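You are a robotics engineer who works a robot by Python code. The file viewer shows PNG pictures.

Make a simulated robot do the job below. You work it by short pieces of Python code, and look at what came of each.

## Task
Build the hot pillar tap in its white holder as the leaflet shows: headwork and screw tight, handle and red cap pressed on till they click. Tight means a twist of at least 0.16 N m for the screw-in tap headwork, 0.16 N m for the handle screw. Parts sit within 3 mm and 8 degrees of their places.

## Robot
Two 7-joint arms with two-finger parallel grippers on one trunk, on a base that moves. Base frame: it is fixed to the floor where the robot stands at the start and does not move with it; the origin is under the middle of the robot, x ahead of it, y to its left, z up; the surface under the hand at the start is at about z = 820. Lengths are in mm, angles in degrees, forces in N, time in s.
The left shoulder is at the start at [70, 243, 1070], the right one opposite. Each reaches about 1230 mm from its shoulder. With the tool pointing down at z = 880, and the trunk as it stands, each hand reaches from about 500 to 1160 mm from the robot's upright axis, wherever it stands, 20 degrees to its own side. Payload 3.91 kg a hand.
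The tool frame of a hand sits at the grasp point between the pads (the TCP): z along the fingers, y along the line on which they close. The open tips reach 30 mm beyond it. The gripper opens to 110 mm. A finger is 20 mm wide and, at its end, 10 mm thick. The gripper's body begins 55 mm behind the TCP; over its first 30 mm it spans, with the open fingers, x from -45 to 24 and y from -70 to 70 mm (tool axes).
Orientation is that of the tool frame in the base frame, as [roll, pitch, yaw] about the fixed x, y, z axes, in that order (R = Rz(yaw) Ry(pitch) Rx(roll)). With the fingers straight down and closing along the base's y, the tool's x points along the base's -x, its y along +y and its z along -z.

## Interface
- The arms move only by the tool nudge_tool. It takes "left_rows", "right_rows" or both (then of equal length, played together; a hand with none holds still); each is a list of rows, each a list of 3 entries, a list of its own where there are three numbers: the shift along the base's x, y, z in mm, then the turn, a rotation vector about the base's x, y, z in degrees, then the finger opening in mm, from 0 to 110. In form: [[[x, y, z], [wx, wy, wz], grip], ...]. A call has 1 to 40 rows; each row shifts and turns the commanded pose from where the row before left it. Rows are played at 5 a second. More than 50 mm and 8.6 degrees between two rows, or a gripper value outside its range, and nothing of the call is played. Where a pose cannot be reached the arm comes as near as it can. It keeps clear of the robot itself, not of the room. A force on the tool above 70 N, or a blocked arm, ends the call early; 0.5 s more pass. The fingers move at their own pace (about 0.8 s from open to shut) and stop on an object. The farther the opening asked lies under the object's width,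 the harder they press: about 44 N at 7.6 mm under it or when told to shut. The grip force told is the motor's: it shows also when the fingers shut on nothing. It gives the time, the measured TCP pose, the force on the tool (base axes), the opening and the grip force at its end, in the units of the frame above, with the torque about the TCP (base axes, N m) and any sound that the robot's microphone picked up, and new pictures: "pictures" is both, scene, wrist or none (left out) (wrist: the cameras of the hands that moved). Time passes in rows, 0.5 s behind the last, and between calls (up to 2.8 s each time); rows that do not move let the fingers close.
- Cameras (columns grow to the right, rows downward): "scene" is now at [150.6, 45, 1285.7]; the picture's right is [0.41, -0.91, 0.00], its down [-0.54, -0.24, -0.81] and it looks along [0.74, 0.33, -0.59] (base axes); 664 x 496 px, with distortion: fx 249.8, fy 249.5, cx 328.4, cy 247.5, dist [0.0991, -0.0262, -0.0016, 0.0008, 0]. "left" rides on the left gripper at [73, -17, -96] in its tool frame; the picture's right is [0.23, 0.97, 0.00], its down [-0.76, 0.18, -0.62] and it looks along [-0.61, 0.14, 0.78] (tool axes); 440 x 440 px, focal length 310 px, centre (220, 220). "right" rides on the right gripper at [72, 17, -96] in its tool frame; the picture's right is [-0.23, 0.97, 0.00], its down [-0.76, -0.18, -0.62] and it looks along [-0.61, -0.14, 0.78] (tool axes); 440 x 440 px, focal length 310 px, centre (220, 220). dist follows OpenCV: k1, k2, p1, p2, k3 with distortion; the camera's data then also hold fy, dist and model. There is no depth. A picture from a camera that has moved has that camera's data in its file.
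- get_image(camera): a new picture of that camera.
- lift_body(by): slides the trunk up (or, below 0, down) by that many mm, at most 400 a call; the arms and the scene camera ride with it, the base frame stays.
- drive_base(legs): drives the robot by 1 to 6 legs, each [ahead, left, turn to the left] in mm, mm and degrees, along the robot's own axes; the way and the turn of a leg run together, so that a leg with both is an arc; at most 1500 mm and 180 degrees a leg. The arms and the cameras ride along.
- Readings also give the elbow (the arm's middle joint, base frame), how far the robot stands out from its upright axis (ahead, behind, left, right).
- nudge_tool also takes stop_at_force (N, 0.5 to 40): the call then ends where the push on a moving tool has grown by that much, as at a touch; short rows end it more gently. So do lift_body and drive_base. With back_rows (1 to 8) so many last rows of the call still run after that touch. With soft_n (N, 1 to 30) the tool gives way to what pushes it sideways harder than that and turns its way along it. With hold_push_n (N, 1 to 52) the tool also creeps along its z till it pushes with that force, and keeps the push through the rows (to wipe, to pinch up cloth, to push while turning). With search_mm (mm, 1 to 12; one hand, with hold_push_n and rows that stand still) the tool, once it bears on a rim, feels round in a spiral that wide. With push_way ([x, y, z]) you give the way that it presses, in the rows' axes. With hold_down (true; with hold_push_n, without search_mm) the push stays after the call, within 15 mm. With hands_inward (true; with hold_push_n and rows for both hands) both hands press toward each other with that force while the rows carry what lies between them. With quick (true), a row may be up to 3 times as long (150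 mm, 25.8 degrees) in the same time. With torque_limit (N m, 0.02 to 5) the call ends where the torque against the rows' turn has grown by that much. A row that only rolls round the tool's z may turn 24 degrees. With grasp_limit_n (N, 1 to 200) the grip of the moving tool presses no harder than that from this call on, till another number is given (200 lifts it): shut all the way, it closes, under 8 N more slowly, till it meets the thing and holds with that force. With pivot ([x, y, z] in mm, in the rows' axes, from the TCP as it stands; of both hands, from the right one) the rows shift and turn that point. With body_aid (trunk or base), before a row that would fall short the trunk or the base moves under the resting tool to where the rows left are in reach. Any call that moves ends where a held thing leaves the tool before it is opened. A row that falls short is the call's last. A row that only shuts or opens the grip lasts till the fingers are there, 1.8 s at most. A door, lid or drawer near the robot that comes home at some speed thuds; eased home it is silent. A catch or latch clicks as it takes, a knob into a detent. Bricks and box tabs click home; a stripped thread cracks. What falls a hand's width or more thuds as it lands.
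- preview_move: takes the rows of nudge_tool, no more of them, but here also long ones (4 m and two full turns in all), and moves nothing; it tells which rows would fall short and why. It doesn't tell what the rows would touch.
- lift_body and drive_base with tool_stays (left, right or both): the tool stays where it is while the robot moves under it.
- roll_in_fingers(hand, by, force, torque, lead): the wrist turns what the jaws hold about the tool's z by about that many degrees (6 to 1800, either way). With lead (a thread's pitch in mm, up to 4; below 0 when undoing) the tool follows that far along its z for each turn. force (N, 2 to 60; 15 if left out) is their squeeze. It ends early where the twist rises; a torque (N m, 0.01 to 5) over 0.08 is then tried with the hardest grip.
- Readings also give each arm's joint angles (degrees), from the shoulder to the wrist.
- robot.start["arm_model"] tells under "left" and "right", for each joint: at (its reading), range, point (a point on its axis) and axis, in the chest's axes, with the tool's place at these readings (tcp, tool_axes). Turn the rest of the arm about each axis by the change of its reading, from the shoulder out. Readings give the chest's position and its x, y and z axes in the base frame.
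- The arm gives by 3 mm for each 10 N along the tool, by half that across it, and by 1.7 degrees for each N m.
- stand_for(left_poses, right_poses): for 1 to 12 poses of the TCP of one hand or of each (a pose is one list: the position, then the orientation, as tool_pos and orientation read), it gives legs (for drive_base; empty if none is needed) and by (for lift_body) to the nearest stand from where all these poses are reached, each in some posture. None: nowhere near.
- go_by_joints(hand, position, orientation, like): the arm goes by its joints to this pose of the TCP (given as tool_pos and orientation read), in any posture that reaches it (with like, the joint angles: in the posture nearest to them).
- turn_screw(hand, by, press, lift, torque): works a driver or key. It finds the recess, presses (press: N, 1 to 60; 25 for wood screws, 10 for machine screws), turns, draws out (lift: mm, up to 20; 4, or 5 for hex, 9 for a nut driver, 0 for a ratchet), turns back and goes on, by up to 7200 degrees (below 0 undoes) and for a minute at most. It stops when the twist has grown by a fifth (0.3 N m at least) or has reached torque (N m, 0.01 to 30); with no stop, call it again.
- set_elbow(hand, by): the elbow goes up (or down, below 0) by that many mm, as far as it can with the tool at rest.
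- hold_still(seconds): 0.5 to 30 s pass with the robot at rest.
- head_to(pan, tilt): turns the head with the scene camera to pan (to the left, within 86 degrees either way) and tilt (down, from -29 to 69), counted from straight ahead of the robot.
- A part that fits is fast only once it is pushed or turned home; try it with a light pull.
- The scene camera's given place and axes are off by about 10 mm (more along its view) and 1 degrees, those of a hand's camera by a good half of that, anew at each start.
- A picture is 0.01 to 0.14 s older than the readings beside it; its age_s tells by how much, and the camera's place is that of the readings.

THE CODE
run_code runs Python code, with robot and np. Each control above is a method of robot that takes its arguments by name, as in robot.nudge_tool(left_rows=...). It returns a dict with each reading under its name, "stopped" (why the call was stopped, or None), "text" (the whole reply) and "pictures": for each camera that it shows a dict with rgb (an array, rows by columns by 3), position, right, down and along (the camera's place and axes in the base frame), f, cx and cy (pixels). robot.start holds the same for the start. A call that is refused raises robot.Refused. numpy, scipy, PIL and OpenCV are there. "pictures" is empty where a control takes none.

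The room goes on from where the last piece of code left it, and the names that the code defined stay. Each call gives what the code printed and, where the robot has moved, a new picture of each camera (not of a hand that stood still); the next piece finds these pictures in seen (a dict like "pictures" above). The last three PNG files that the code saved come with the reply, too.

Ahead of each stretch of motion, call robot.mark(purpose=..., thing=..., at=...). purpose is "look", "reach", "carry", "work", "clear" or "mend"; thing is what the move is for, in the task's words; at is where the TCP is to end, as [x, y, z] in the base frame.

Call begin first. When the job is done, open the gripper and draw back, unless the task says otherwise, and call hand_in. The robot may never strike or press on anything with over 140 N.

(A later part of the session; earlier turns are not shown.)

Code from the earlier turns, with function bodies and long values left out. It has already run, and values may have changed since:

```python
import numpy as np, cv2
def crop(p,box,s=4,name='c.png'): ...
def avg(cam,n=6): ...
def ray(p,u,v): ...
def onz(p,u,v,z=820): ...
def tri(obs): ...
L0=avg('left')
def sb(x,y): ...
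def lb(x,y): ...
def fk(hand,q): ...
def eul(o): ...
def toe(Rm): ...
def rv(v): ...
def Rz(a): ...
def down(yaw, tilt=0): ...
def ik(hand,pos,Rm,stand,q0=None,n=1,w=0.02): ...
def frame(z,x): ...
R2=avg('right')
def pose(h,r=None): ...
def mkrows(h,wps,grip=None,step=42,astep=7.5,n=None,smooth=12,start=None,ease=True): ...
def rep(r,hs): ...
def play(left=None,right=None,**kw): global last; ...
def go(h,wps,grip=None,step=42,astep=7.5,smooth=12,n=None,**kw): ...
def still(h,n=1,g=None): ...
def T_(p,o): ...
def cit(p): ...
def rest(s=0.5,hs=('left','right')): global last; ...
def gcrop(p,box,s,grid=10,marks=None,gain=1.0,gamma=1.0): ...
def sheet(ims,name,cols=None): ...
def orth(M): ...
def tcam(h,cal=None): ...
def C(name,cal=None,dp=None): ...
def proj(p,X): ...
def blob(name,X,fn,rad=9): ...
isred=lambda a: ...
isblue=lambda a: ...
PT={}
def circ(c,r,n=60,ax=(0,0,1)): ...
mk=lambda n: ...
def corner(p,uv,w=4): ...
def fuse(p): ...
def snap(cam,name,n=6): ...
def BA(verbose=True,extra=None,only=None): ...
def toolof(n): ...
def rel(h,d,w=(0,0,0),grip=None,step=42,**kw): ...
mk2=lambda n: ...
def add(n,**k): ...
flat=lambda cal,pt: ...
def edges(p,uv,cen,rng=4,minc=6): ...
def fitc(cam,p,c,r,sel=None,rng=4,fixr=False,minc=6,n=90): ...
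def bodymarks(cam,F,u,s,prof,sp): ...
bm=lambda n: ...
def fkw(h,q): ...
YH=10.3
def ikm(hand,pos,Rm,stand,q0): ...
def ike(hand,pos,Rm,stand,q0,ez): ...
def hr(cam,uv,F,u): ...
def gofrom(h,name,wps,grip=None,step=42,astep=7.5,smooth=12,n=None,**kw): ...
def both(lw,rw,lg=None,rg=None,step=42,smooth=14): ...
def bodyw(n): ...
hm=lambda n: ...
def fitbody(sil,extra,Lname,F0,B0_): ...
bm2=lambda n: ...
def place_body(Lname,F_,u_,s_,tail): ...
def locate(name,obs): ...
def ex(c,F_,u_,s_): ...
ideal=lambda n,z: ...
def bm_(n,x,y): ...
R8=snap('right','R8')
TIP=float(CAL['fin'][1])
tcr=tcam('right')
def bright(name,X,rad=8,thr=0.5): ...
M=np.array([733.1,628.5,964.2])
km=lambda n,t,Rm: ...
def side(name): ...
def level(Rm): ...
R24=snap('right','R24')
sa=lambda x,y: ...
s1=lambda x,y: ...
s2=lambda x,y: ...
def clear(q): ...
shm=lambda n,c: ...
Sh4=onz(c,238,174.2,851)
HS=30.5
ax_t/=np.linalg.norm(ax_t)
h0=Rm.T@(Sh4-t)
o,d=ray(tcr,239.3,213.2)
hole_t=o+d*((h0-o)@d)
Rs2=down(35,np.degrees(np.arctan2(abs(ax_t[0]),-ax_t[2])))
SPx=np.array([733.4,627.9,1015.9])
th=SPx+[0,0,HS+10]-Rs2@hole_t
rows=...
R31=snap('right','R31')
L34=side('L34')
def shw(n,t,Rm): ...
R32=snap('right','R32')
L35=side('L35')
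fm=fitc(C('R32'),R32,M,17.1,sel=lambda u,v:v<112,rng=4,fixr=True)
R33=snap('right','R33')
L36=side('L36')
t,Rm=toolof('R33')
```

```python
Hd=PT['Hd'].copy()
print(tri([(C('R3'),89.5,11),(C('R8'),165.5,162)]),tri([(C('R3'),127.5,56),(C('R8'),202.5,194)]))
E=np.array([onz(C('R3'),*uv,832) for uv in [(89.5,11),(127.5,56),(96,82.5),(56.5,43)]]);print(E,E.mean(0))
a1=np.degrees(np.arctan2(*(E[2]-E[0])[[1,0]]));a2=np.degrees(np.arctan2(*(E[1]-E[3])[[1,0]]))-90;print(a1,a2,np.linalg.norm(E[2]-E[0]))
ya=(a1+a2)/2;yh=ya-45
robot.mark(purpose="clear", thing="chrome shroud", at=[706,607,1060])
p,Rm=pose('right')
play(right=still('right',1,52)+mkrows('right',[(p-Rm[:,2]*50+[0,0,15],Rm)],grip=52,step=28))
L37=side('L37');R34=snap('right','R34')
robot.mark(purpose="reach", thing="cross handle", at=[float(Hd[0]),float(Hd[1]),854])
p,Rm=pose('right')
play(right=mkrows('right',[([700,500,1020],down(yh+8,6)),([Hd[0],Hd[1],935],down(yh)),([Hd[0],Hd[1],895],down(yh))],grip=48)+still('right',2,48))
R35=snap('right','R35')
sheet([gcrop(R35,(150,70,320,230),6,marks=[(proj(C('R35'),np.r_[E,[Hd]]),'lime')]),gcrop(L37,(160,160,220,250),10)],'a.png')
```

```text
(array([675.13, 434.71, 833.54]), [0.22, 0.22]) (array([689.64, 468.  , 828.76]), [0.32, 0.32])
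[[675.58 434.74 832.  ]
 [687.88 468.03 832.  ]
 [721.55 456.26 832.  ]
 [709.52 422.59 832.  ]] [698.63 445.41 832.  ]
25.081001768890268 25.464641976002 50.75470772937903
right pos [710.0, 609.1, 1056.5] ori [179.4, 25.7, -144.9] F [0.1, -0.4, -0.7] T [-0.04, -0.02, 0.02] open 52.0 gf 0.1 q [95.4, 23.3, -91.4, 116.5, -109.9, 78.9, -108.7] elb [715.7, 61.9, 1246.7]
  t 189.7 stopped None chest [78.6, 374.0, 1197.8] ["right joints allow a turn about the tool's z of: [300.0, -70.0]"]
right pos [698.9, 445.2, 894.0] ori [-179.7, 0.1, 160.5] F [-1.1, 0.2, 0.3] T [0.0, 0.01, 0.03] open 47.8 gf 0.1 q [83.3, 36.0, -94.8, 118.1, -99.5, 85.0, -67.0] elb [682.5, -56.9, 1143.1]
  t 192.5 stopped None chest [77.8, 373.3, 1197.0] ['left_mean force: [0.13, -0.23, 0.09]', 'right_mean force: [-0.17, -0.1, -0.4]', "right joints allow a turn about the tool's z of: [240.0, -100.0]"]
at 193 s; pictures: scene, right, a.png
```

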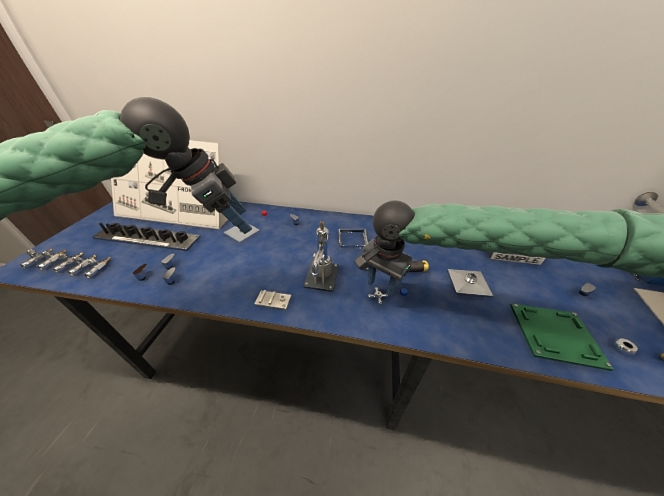

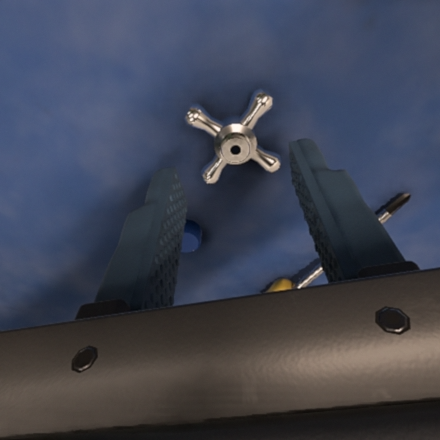

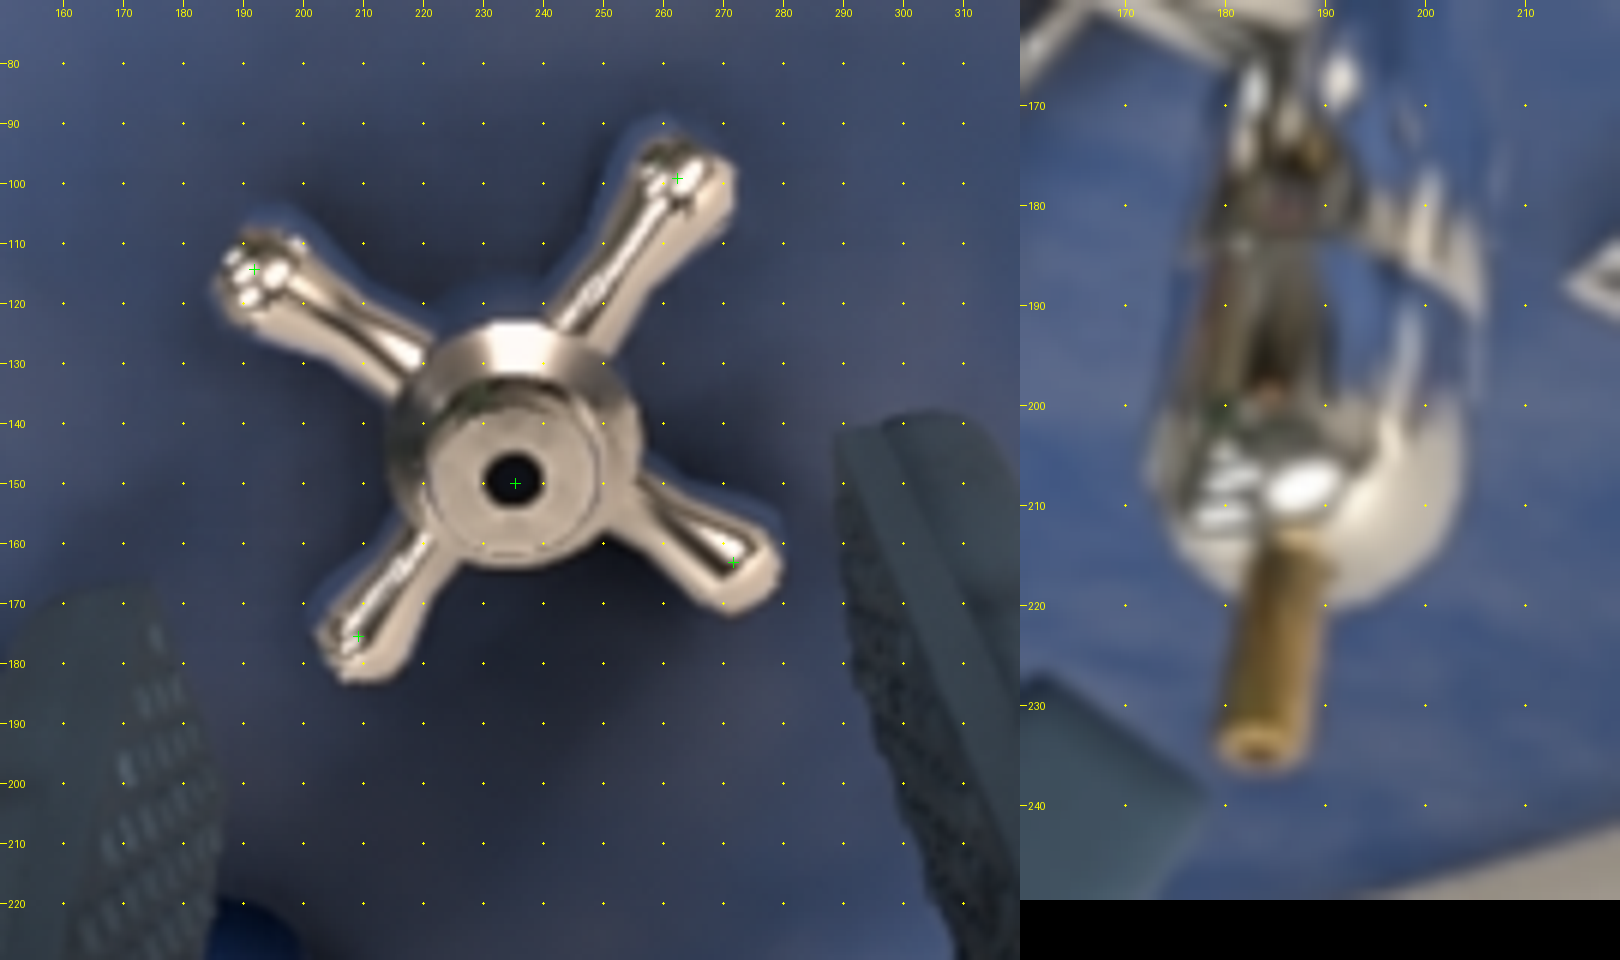

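```python
c=C('R35');t,Rm=toolof('R35');Hc=onz(c,235,149.3,842.4);print(Hc,t)
E2=np.array([onz(c,*uv,831.5) for uv in [(193,114),(262,99.5),(271,162.5),(210,175)]]);print(E2.mean(0),np.degrees(np.arctan2(*(E2[2]-E2[0])[[1,0]]))-90,np.degrees(np.arctan2(*(E2[3]-E2[1])[[1,0]])))
hc=(Hc+E2.mean(0))/2
r=play(right=mkrows('right',[([hc[0],hc[1],852.3],down(yh))],grip=44,step=11,start=(t,Rm)),stop_at_force=3)
R36=snap('right','R36');t,Rm=toolof('R36');print(Rm.T@(onz(C('R36'),*blob('R36',Hc,lambda a:(a.max(2)<45)*1.,7),842.4)-t))
if not r['stopped']: play(right=still('right',3,0),grasp_limit_n=200)
R37=snap('right','R37');t,Rm=toolof('R37');print(t)
mm=[(proj(tcr,[[0,0,t[2]-842.4]]+[[18*a,18*b,t[2]-831.5] for a in (-1,1) for b in (-1,1)]),'lime')]
sheet([gcrop(R36,(160,110,310,240),5,marks=mm),gcrop(R37,(160,110,310,240),5,marks=mm)],'a.png')
```

```text
[698.92 445.56 842.4 ] [698.87 444.43 893.59]
[698.66 445.5  831.5 ] -65.29740123799662 -64.28480674109946
right pos [697.5, 445.6, 854.3] ori [-179.9, -0.3, 160.0] F [0.4, -0.1, 0.1] T [-0.02, -0.03, 0.03] open 44.1 gf 0.1 q [80.5, 35.6, -96.2, 116.9, -102.5, 83.0, -66.9] elb [679.7, -55.5, 1115.9]
  t 194.6 stopped None chest [77.9, 373.2, 1197.0] ["right joints allow a turn about the tool's z of: [250.0, -100.0]"]
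[-1.18  0.22 12.14]
right pos [697.5, 445.9, 854.8] ori [-180.0, -0.1, 160.0] F [0.0, 0.3, 0.5] T [0.04, 0.01, 0.01] open 32.3 gf 43.5 q [80.6, 35.6, -96.2, 116.9, -102.7, 83.0, -66.8] elb [679.7, -56.0, 1119.4]
  t 195.5 stopped None chest [77.7, 373.3, 1197.0] ['left_mean force: [0.15, -0.2, -0.15]', 'right_mean force: [0.11, -0.17, 0.62]', "right joints allow a turn about the tool's z of: [250.0, -100.0]"]
[697.96 445.62 854.81]
at 196 s; pictures: scene, right, a.png
```

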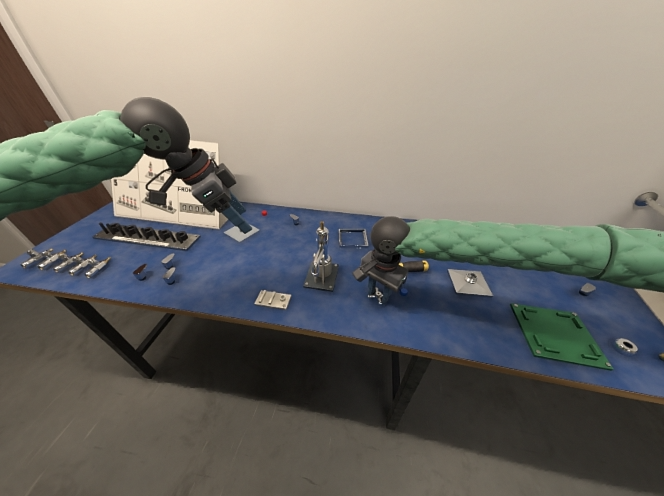

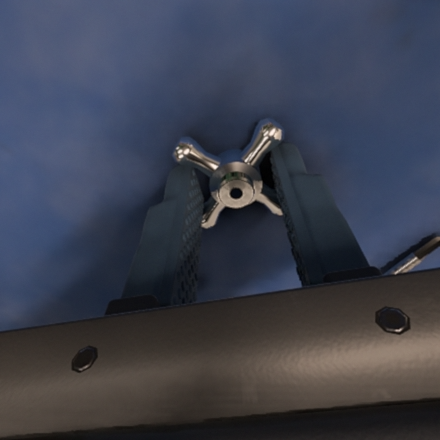

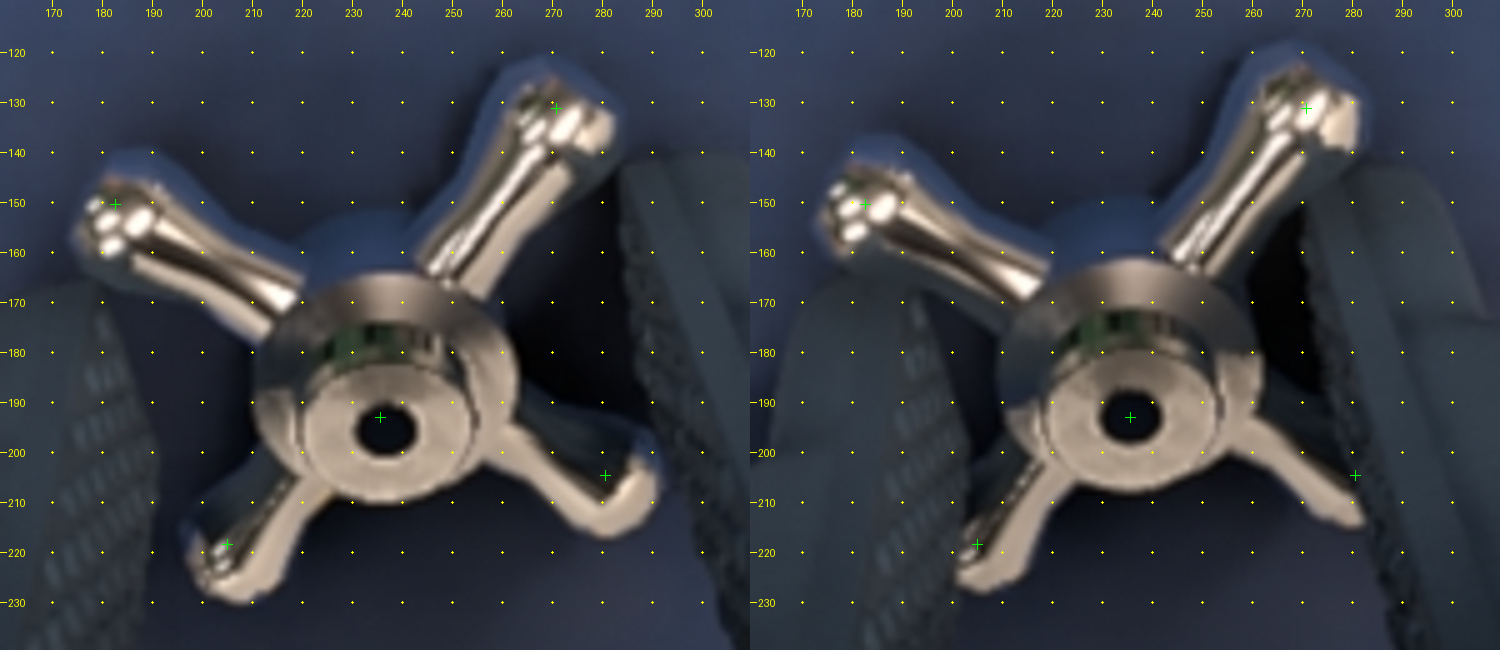

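```python
ZH=t[2]-820.5;Rh=down(YH+45);SPx=np.array([733.6,627.8,1016.1]);th=SPx+[0,0,ZH+11]
robot.mark(purpose="carry", thing="cross handle onto the spindle", at=[733.6,627.8,1036])
play(right=mkrows('right',[(t+[0,0,45],Rm),([722,570,1075],Rh),(th+[0,0,16],Rh),(th,Rh)],start=(t,Rm)))
r=play(right=[[[0,0,-2.5],[0,0,0],0]]*2,stop_at_force=3)
R38=snap('right','R38');L38=side('L38');t,Rm=toolof('R38');print(t,t[2]-ZH)
def hmk(n,t,Rm): return [(proj(C(n),circ(t+Rm@[0,0,ZH],10.5,40)),'red'),(proj(C(n),[t+Rm@[a*9.6,b*17.3,TIP] for a in (-1,1) for b in (-1,1)]),'red'),(proj(C(n),circ(SPx,4.3,20)),'lime'),(proj(C(n),circ([SPx[0],SPx[1],994.7],4.3,20)),'lime'),(proj(C(n),circ([SPx[0],SPx[1],982],17.3)),'lime')]
sheet([gcrop(R38,(170,70,300,230),6,marks=hmk('R38',t,Rm)),gcrop(L38,(145,195,220,275),10,marks=hmk('L38',t,Rm))],'a.png')
```

```text
right pos [731.9, 628.1, 1061.8] ori [180.0, -0.1, -124.6] F [-0.1, -0.3, 0.3] T [-0.02, 0.0, 0.0] open 32.3 gf 42.8 q [93.8, 16.6, -87.7, 99.9, -86.3, 92.6, -141.2] elb [719.8, 123.4, 1232.1]
  t 198.9 stopped None chest [76.6, 373.4, 1195.1] ["right joints allow a turn about the tool's z of: [350.0, -30.0]"]
right pos [732.4, 629.1, 1055.5] ori [180.0, -0.2, -124.6] F [-0.3, 0.1, -1.5] T [0.01, 0.01, -0.01] open 32.3 gf 43.5 q [93.4, 16.6, -87.9, 100.0, -86.6, 92.4, -141.2] elb [718.3, 121.3, 1233.1]
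  t 199.6 stopped None chest [77.1, 373.5, 1195.2] ["right joints allow a turn about the tool's z of: [310.0, -30.0]"]
[ 732.92  629.28 1055.35] 1021.0342559572537
at 200 s; pictures: scene, right, a.png
```

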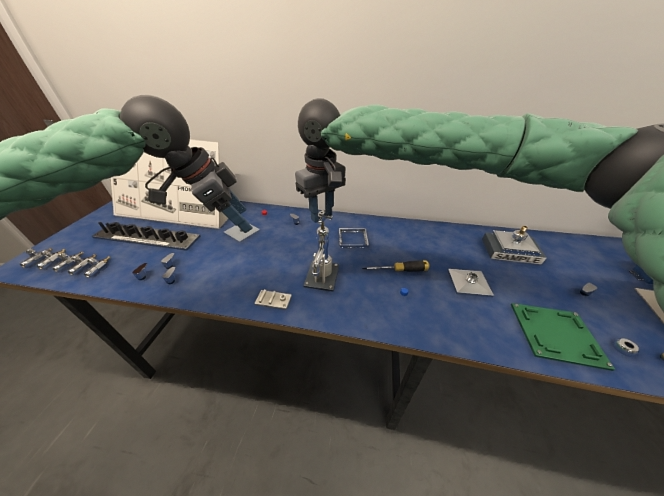

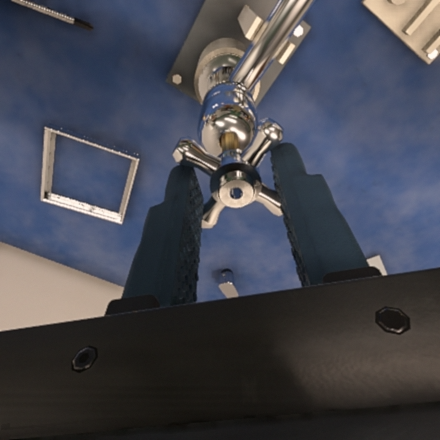

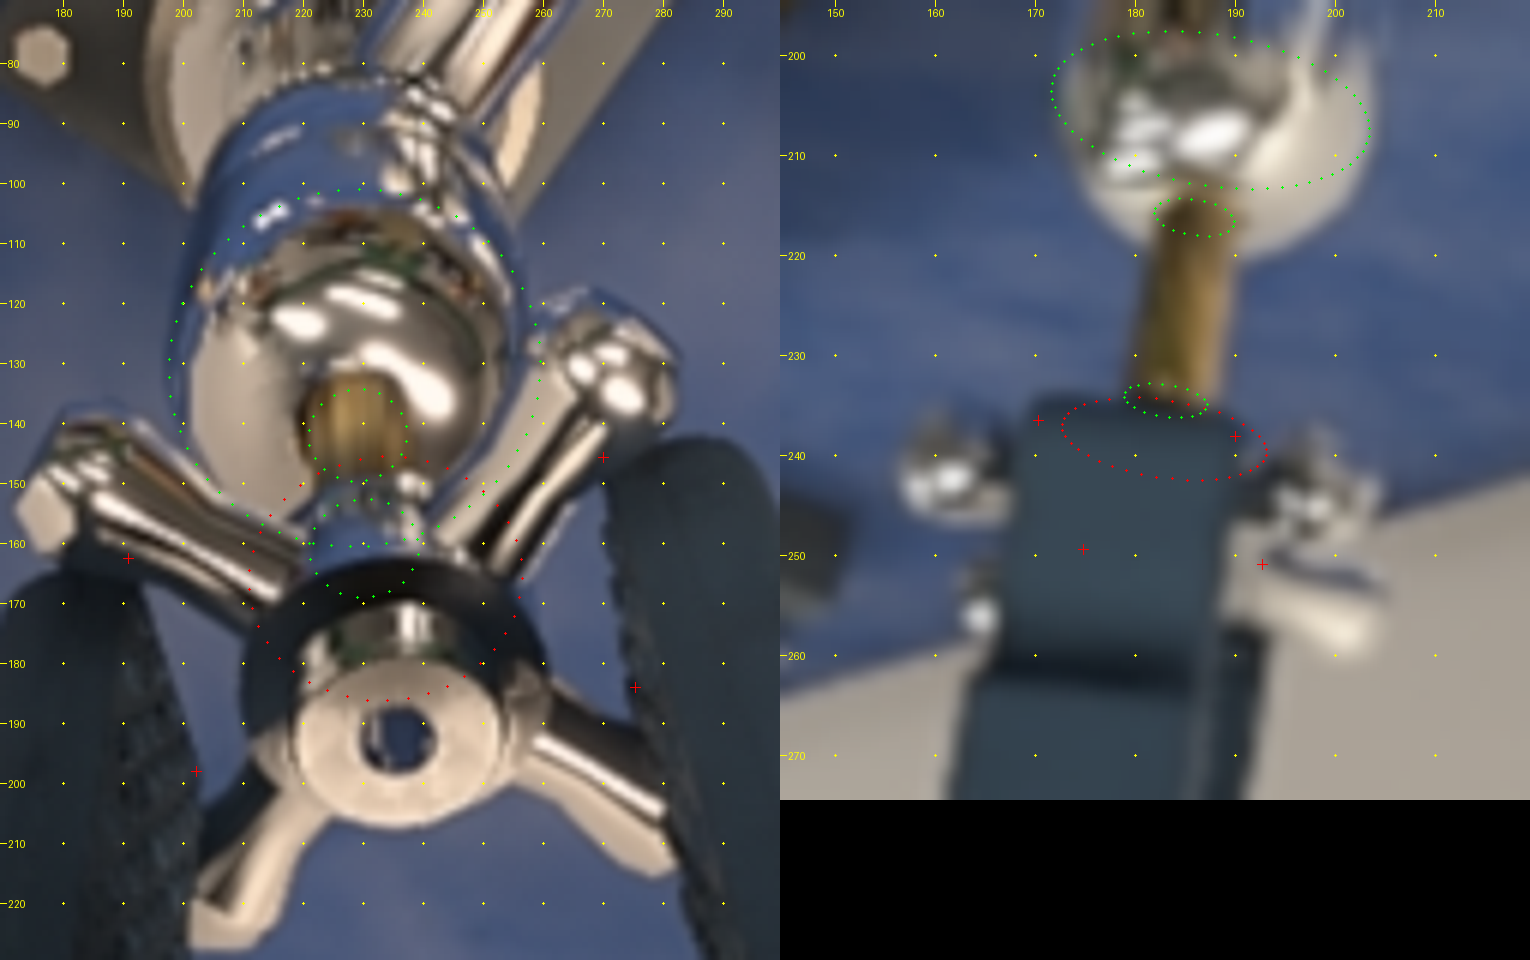

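```python
r=play(right=[[[1.2,-1.1,-1],[0,0,0],0]]+[[[0,0,-1.5],[0,0,0],0]]*12,stop_at_force=3)
R39=snap('right','R39');L39=side('L39');t,Rm=toolof('R39');print(t,t[2]-ZH)
sheet([gcrop(R39,(170,70,300,230),6,marks=hmk('R39',t,Rm)),gcrop(L39,(145,190,220,270),10,marks=hmk('L39',t,Rm))],'a.png')
```

```text
right pos [735.4, 628.4, 1050.3] ori [180.0, -0.2, -124.6] F [-0.5, 0.0, -1.3] T [-0.03, 0.01, 0.03] open 32.2 gf 43.1 q [93.1, 16.7, -88.1, 99.8, -87.0, 92.1, -141.5] elb [721.1, 123.1, 1222.9]
  t 201.5 stopped stopped in row 7 (right hand): the force on the tool changed by as much as was asked; the commanded pose now lies on the row's line, as far along as the tool got chest [77.2, 373.6, 1195.2] ["right joints allow a turn about the tool's z of: [310.0, -30.0]", "stopped in row 7 (right hand): the force on the tool changed by as much as was asked; the commanded pose now lies on the row's line, as far along as the tool got"]
[ 735.5   627.89 1050.24] 1015.9211978180019
at 201 s; pictures: scene, right, a.png
```

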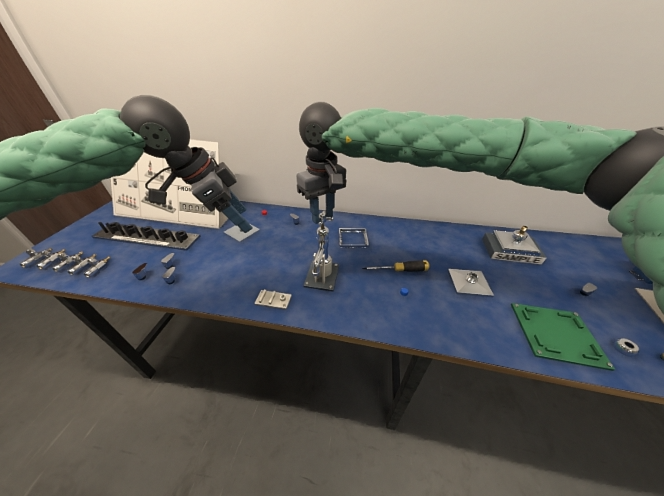

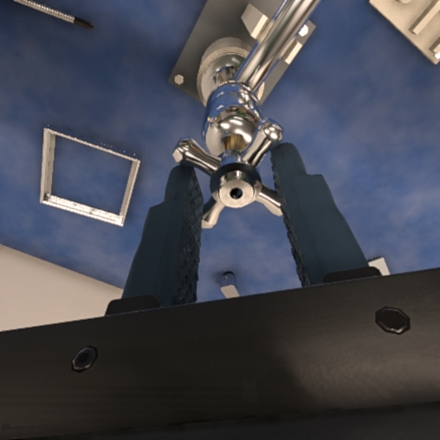

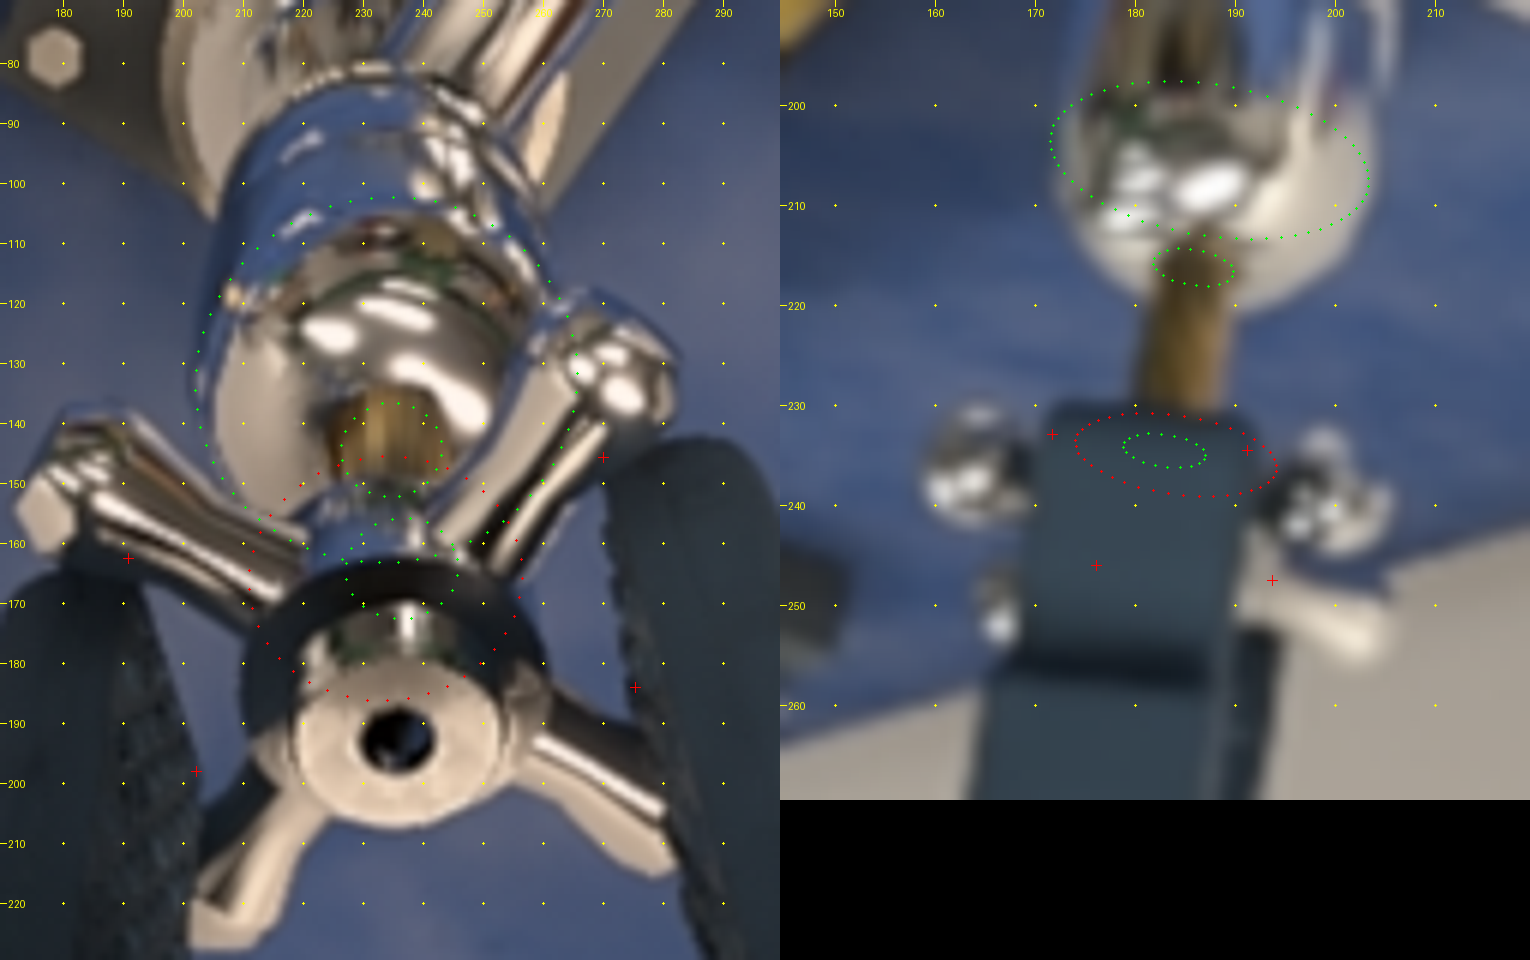

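```python
r=play(right=[[[-0.8,0,0.5],[0,0,0],0],[[-0.8,-0.1,0],[0,0,0],0]]+[[[0,0,-1.2],[0,0,0],0]]*12,stop_at_force=4)
R40=snap('right','R40');L40=side('L40');t,Rm=toolof('R40');print(t,t[2]-ZH)
sheet([gcrop(R40,(170,70,300,230),6,marks=hmk('R40',t,Rm)),gcrop(L40,(145,190,220,270),10,marks=hmk('L40',t,Rm))],'a.png')
```

```text
right pos [734.1, 627.9, 1035.5] ori [180.0, -0.2, -124.6] F [-0.9, -0.3, -0.7] T [0.03, -0.01, 0.01] open 32.2 gf 42.9 q [92.3, 16.8, -88.7, 100.2, -87.9, 91.4, -141.3] elb [723.6, 120.2, 1218.3]
  t 204.6 stopped None chest [77.0, 373.6, 1195.3] ["right joints allow a turn about the tool's z of: [310.0, -30.0]"]
[ 733.5   627.27 1035.42] 1001.107303265688
at 205 s; pictures: scene, right, a.png
```

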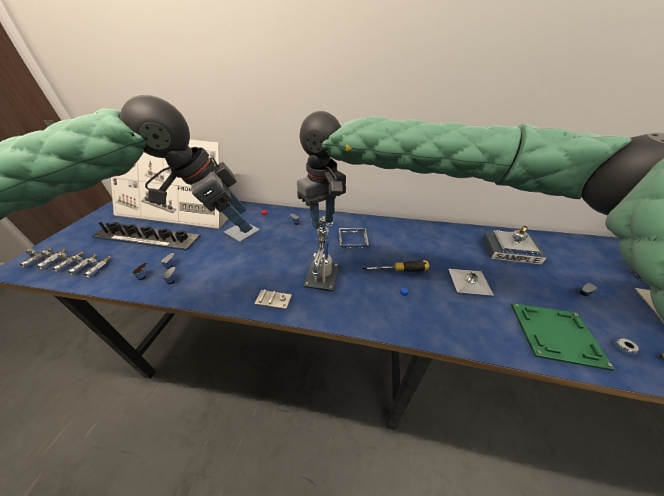

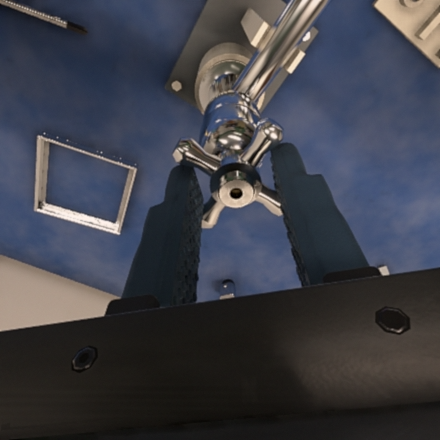

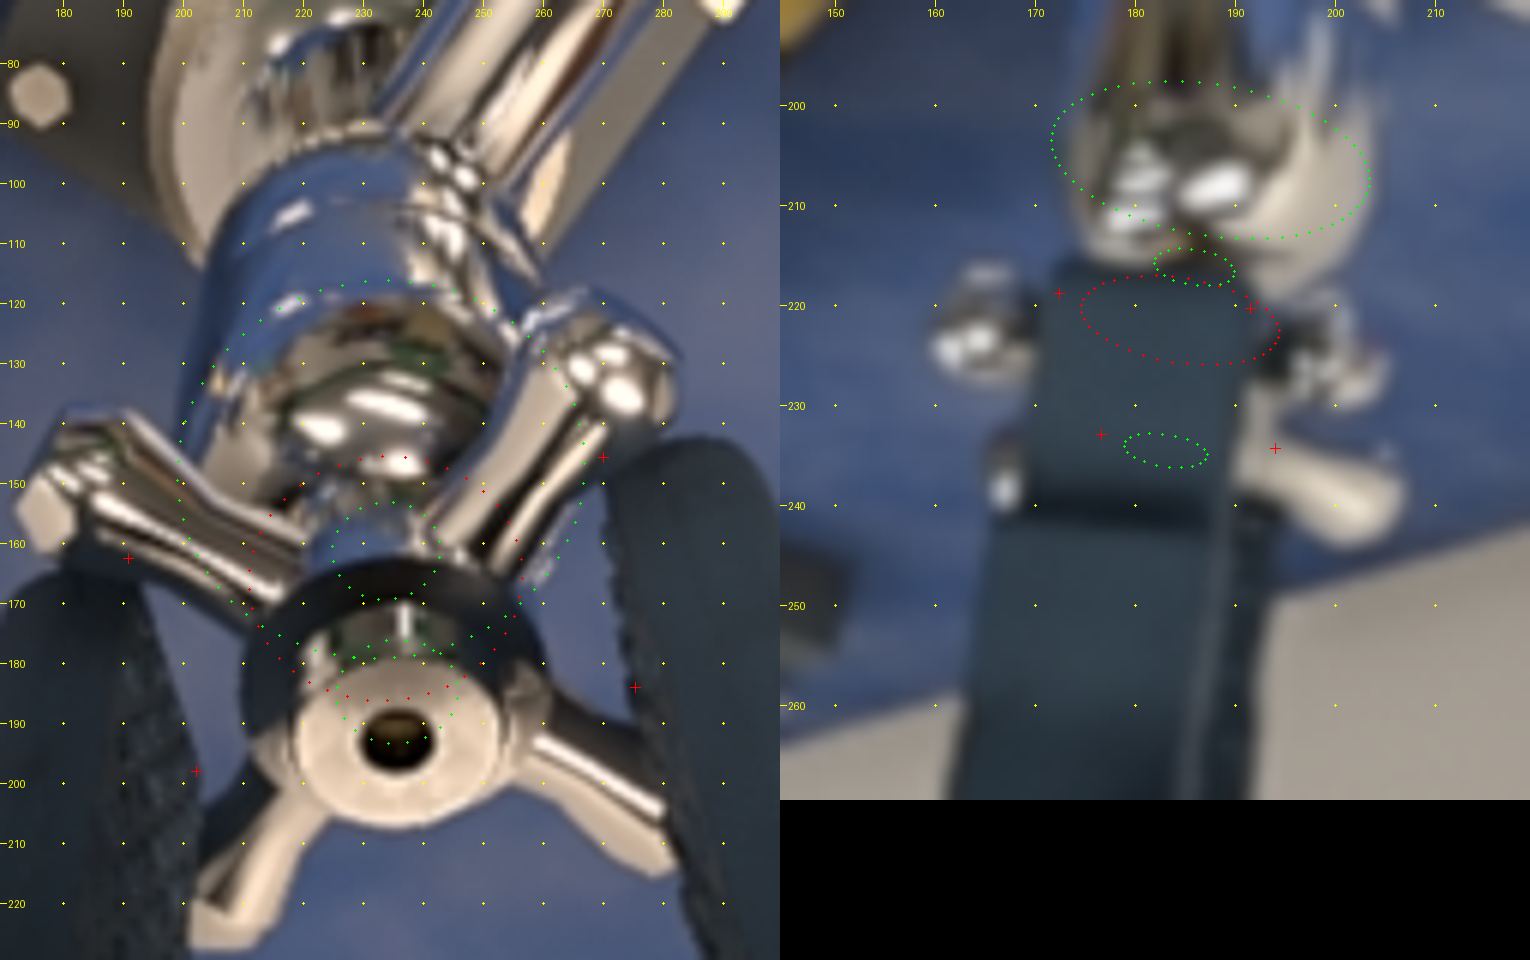

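```python
robot.mark(purpose="work", thing="cross handle, pressed on till it clicks", at=[733.6,627.8,1031])
r=play(right=[[[0,0,-1.0],[0,0,0],0]]*12,stop_at_force=20)
R41=snap('right','R41');L41=side('L41');t,Rm=toolof('R41');print(t,t[2]-ZH)
sheet([gcrop(R41,(170,70,300,230),6),gcrop(L41,(145,190,220,270),10,marks=hmk('L41',t,Rm))],'a.png')
```

```text
right pos [732.5, 626.6, 1031.8] ori [-180.0, -0.2, -124.7] F [-1.7, -1.8, 18.5] T [-0.06, 0.13, 0.04] open 32.2 gf 43.0 q [91.9, 16.7, -88.8, 100.0, -88.2, 91.2, -141.4] elb [724.4, 120.9, 1211.1]
  t 207.3 stopped None chest [75.7, 374.2, 1195.8] ["right joints allow a turn about the tool's z of: [310.0, -30.0]", 'heard: snap']
[ 733.71  626.88 1031.24] 996.923447034964
at 207 s; pictures: scene, right, a.png
```

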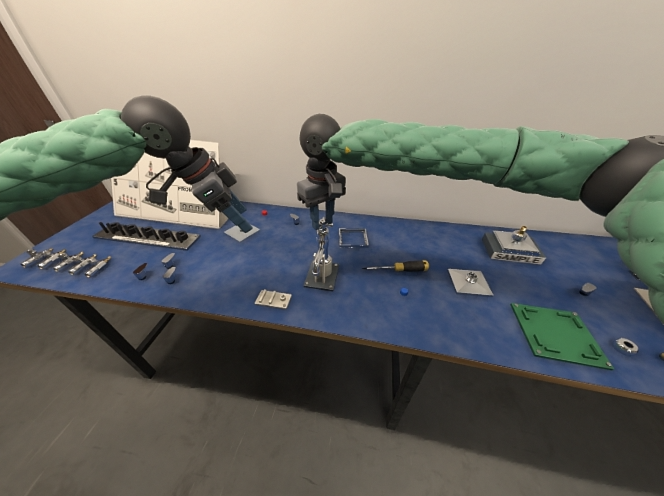

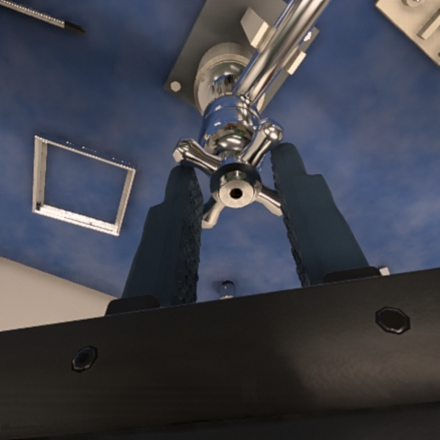

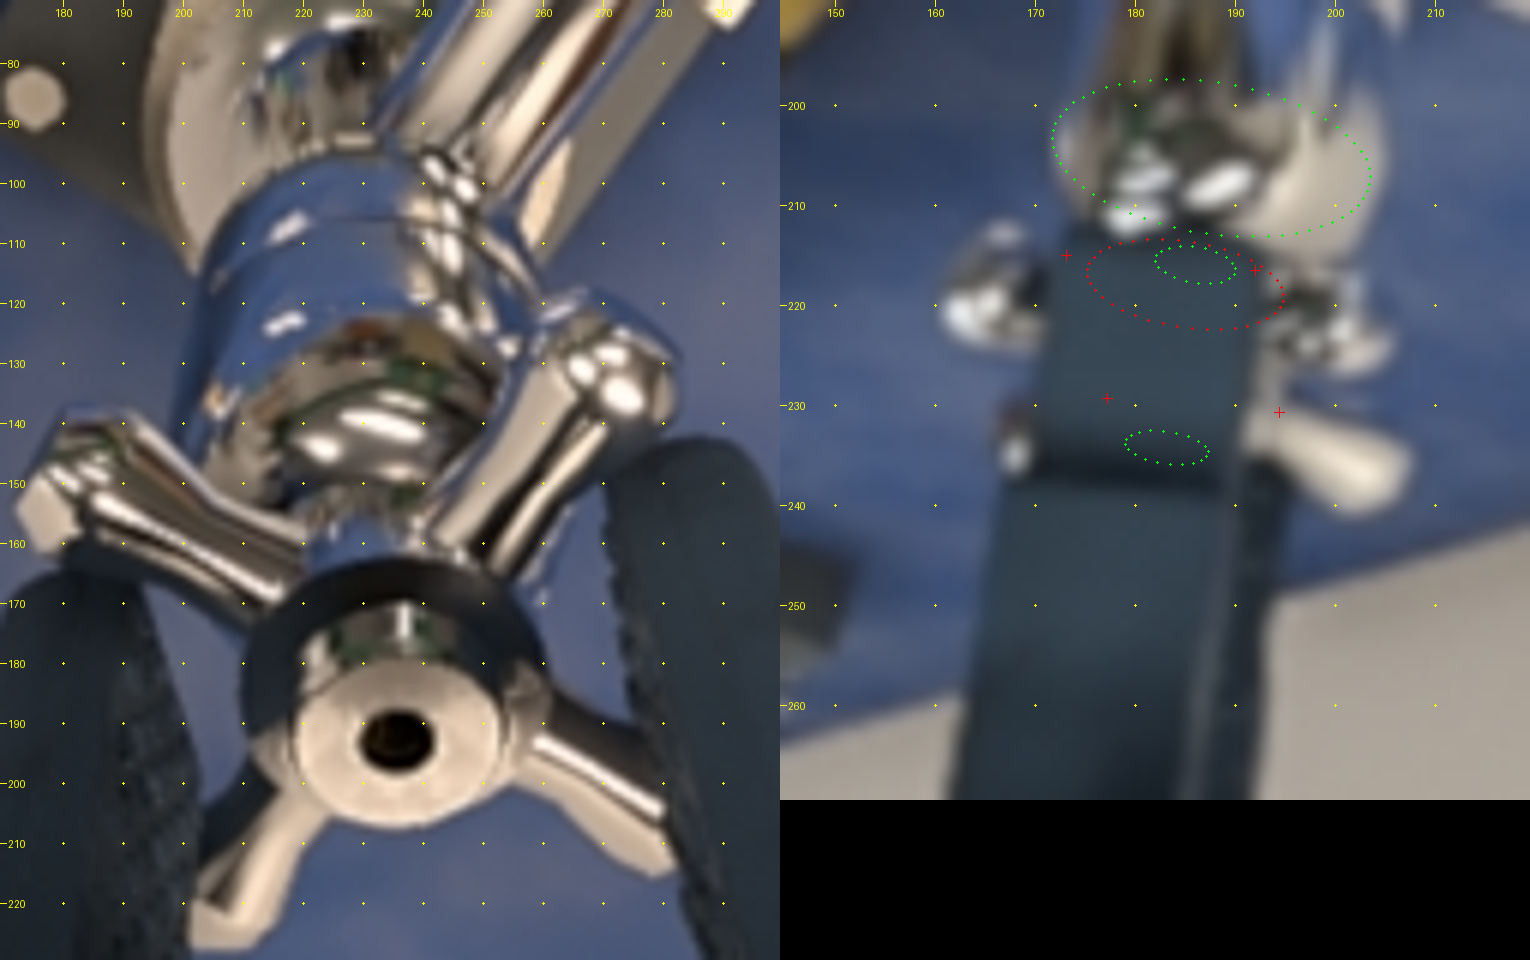

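```python
r=play(right=[[[0,0,3],[0,0,0],0],[[0,0,3],[0,0,0],0],[[0,0,2],[0,0,0],0],[[0,0,1.3],[0,0,0],0]]+still('right',4))
L42=side('L42');R42=snap('right','R42');t,Rm=toolof('R42');print(t,t[2]-ZH)
sheet([gcrop(L41,(145,110,230,260),6),gcrop(L42,(145,110,230,260),6)],'a.png')
```

```text
right pos [733.1, 628.2, 1031.2] ori [179.9, -0.4, -124.6] F [-1.0, 0.5, -0.9] T [-0.03, 0.12, 0.0] open 32.2 gf 43.8 q [92.0, 16.8, -88.7, 100.1, -88.0, 91.3, -141.4] elb [722.8, 123.9, 1213.9]
  t 209.0 stopped None chest [76.8, 373.6, 1196.0] ['left_mean force: [-0.06, -0.13, -0.03]', 'right_mean force: [-1.5, 0.04, -1.46]', "right joints allow a turn about the tool's z of: [310.0, -30.0]"]
[ 734.53  627.63 1031.39] 997.0765107285845
at 209 s; pictures: scene, a.png
```

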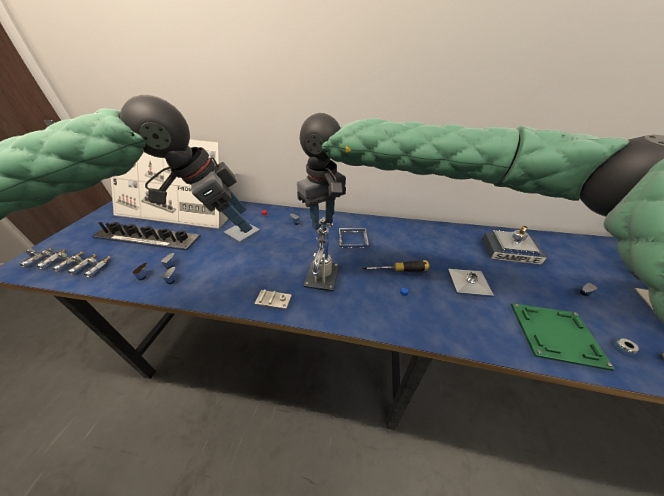

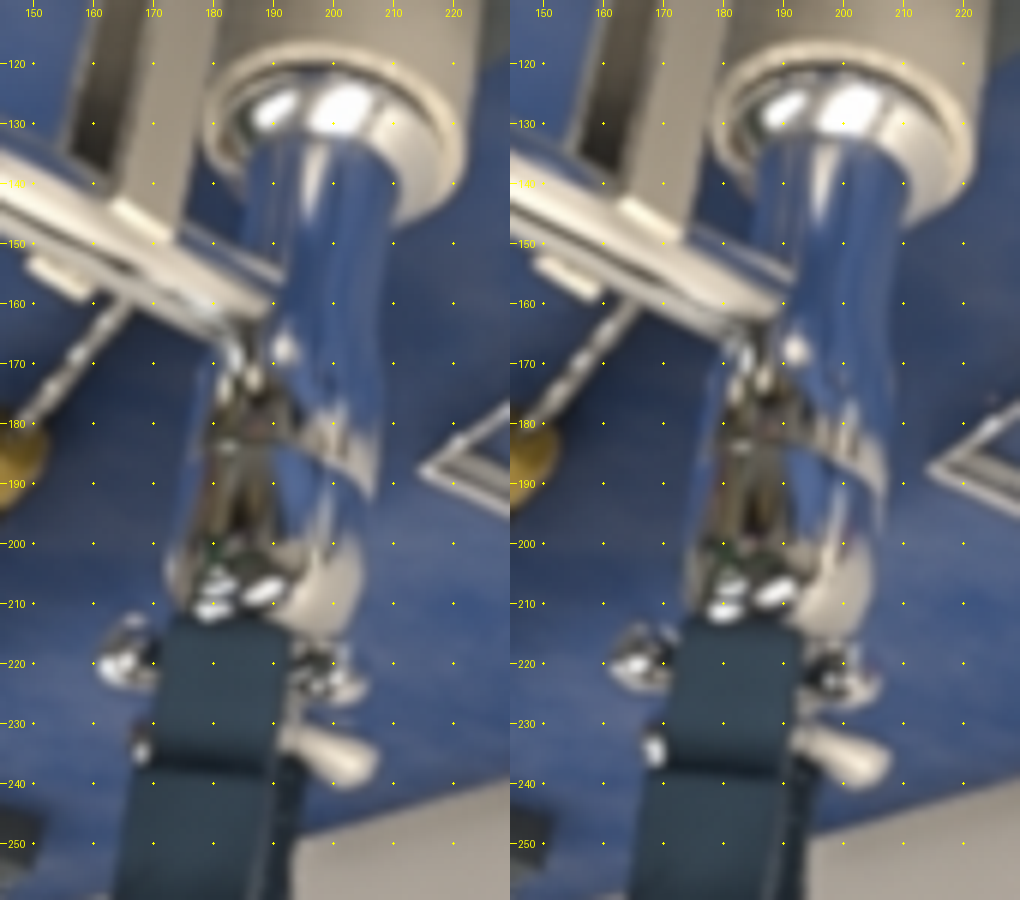

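```python
r=play(right=[[[-0.4,0,1.3],[0,0,0],0]]+still('right',3))
L43=side('L43')
sheet([gcrop(L42,(145,110,230,260),6),gcrop(L43,(145,110,230,260),6)],'a.png')
sheet([gcrop(R2,(100,20,240,110),8),gcrop(R8,(0,255,220,320),5)],'b.png',1)
sheet([gcrop(R24,(65,185,180,320),6),gcrop(R35,(255,185,420,300),5),gcrop(R37,(375,225,440,285),8),gcrop(L0,(50,220,175,265),8)],'c.png',2)
```

```text
right pos [733.1, 628.3, 1033.2] ori [-179.9, -0.1, -124.5] F [0.6, 0.2, -5.0] T [-0.01, -0.09, -0.02] open 32.2 gf 43.0 q [92.1, 16.7, -88.8, 100.3, -88.2, 91.4, -141.1] elb [722.6, 121.4, 1217.7]
  t 209.9 stopped None chest [77.2, 373.7, 1196.0] ['left_mean force: [-0.22, 0.1, 0.22]', 'right_mean force: [-0.26, 0.12, -4.78]', "right joints allow a turn about the tool's z of: [310.0, -30.0]"]
at 210 s; pictures: scene, a.png, b.png, c.png
```

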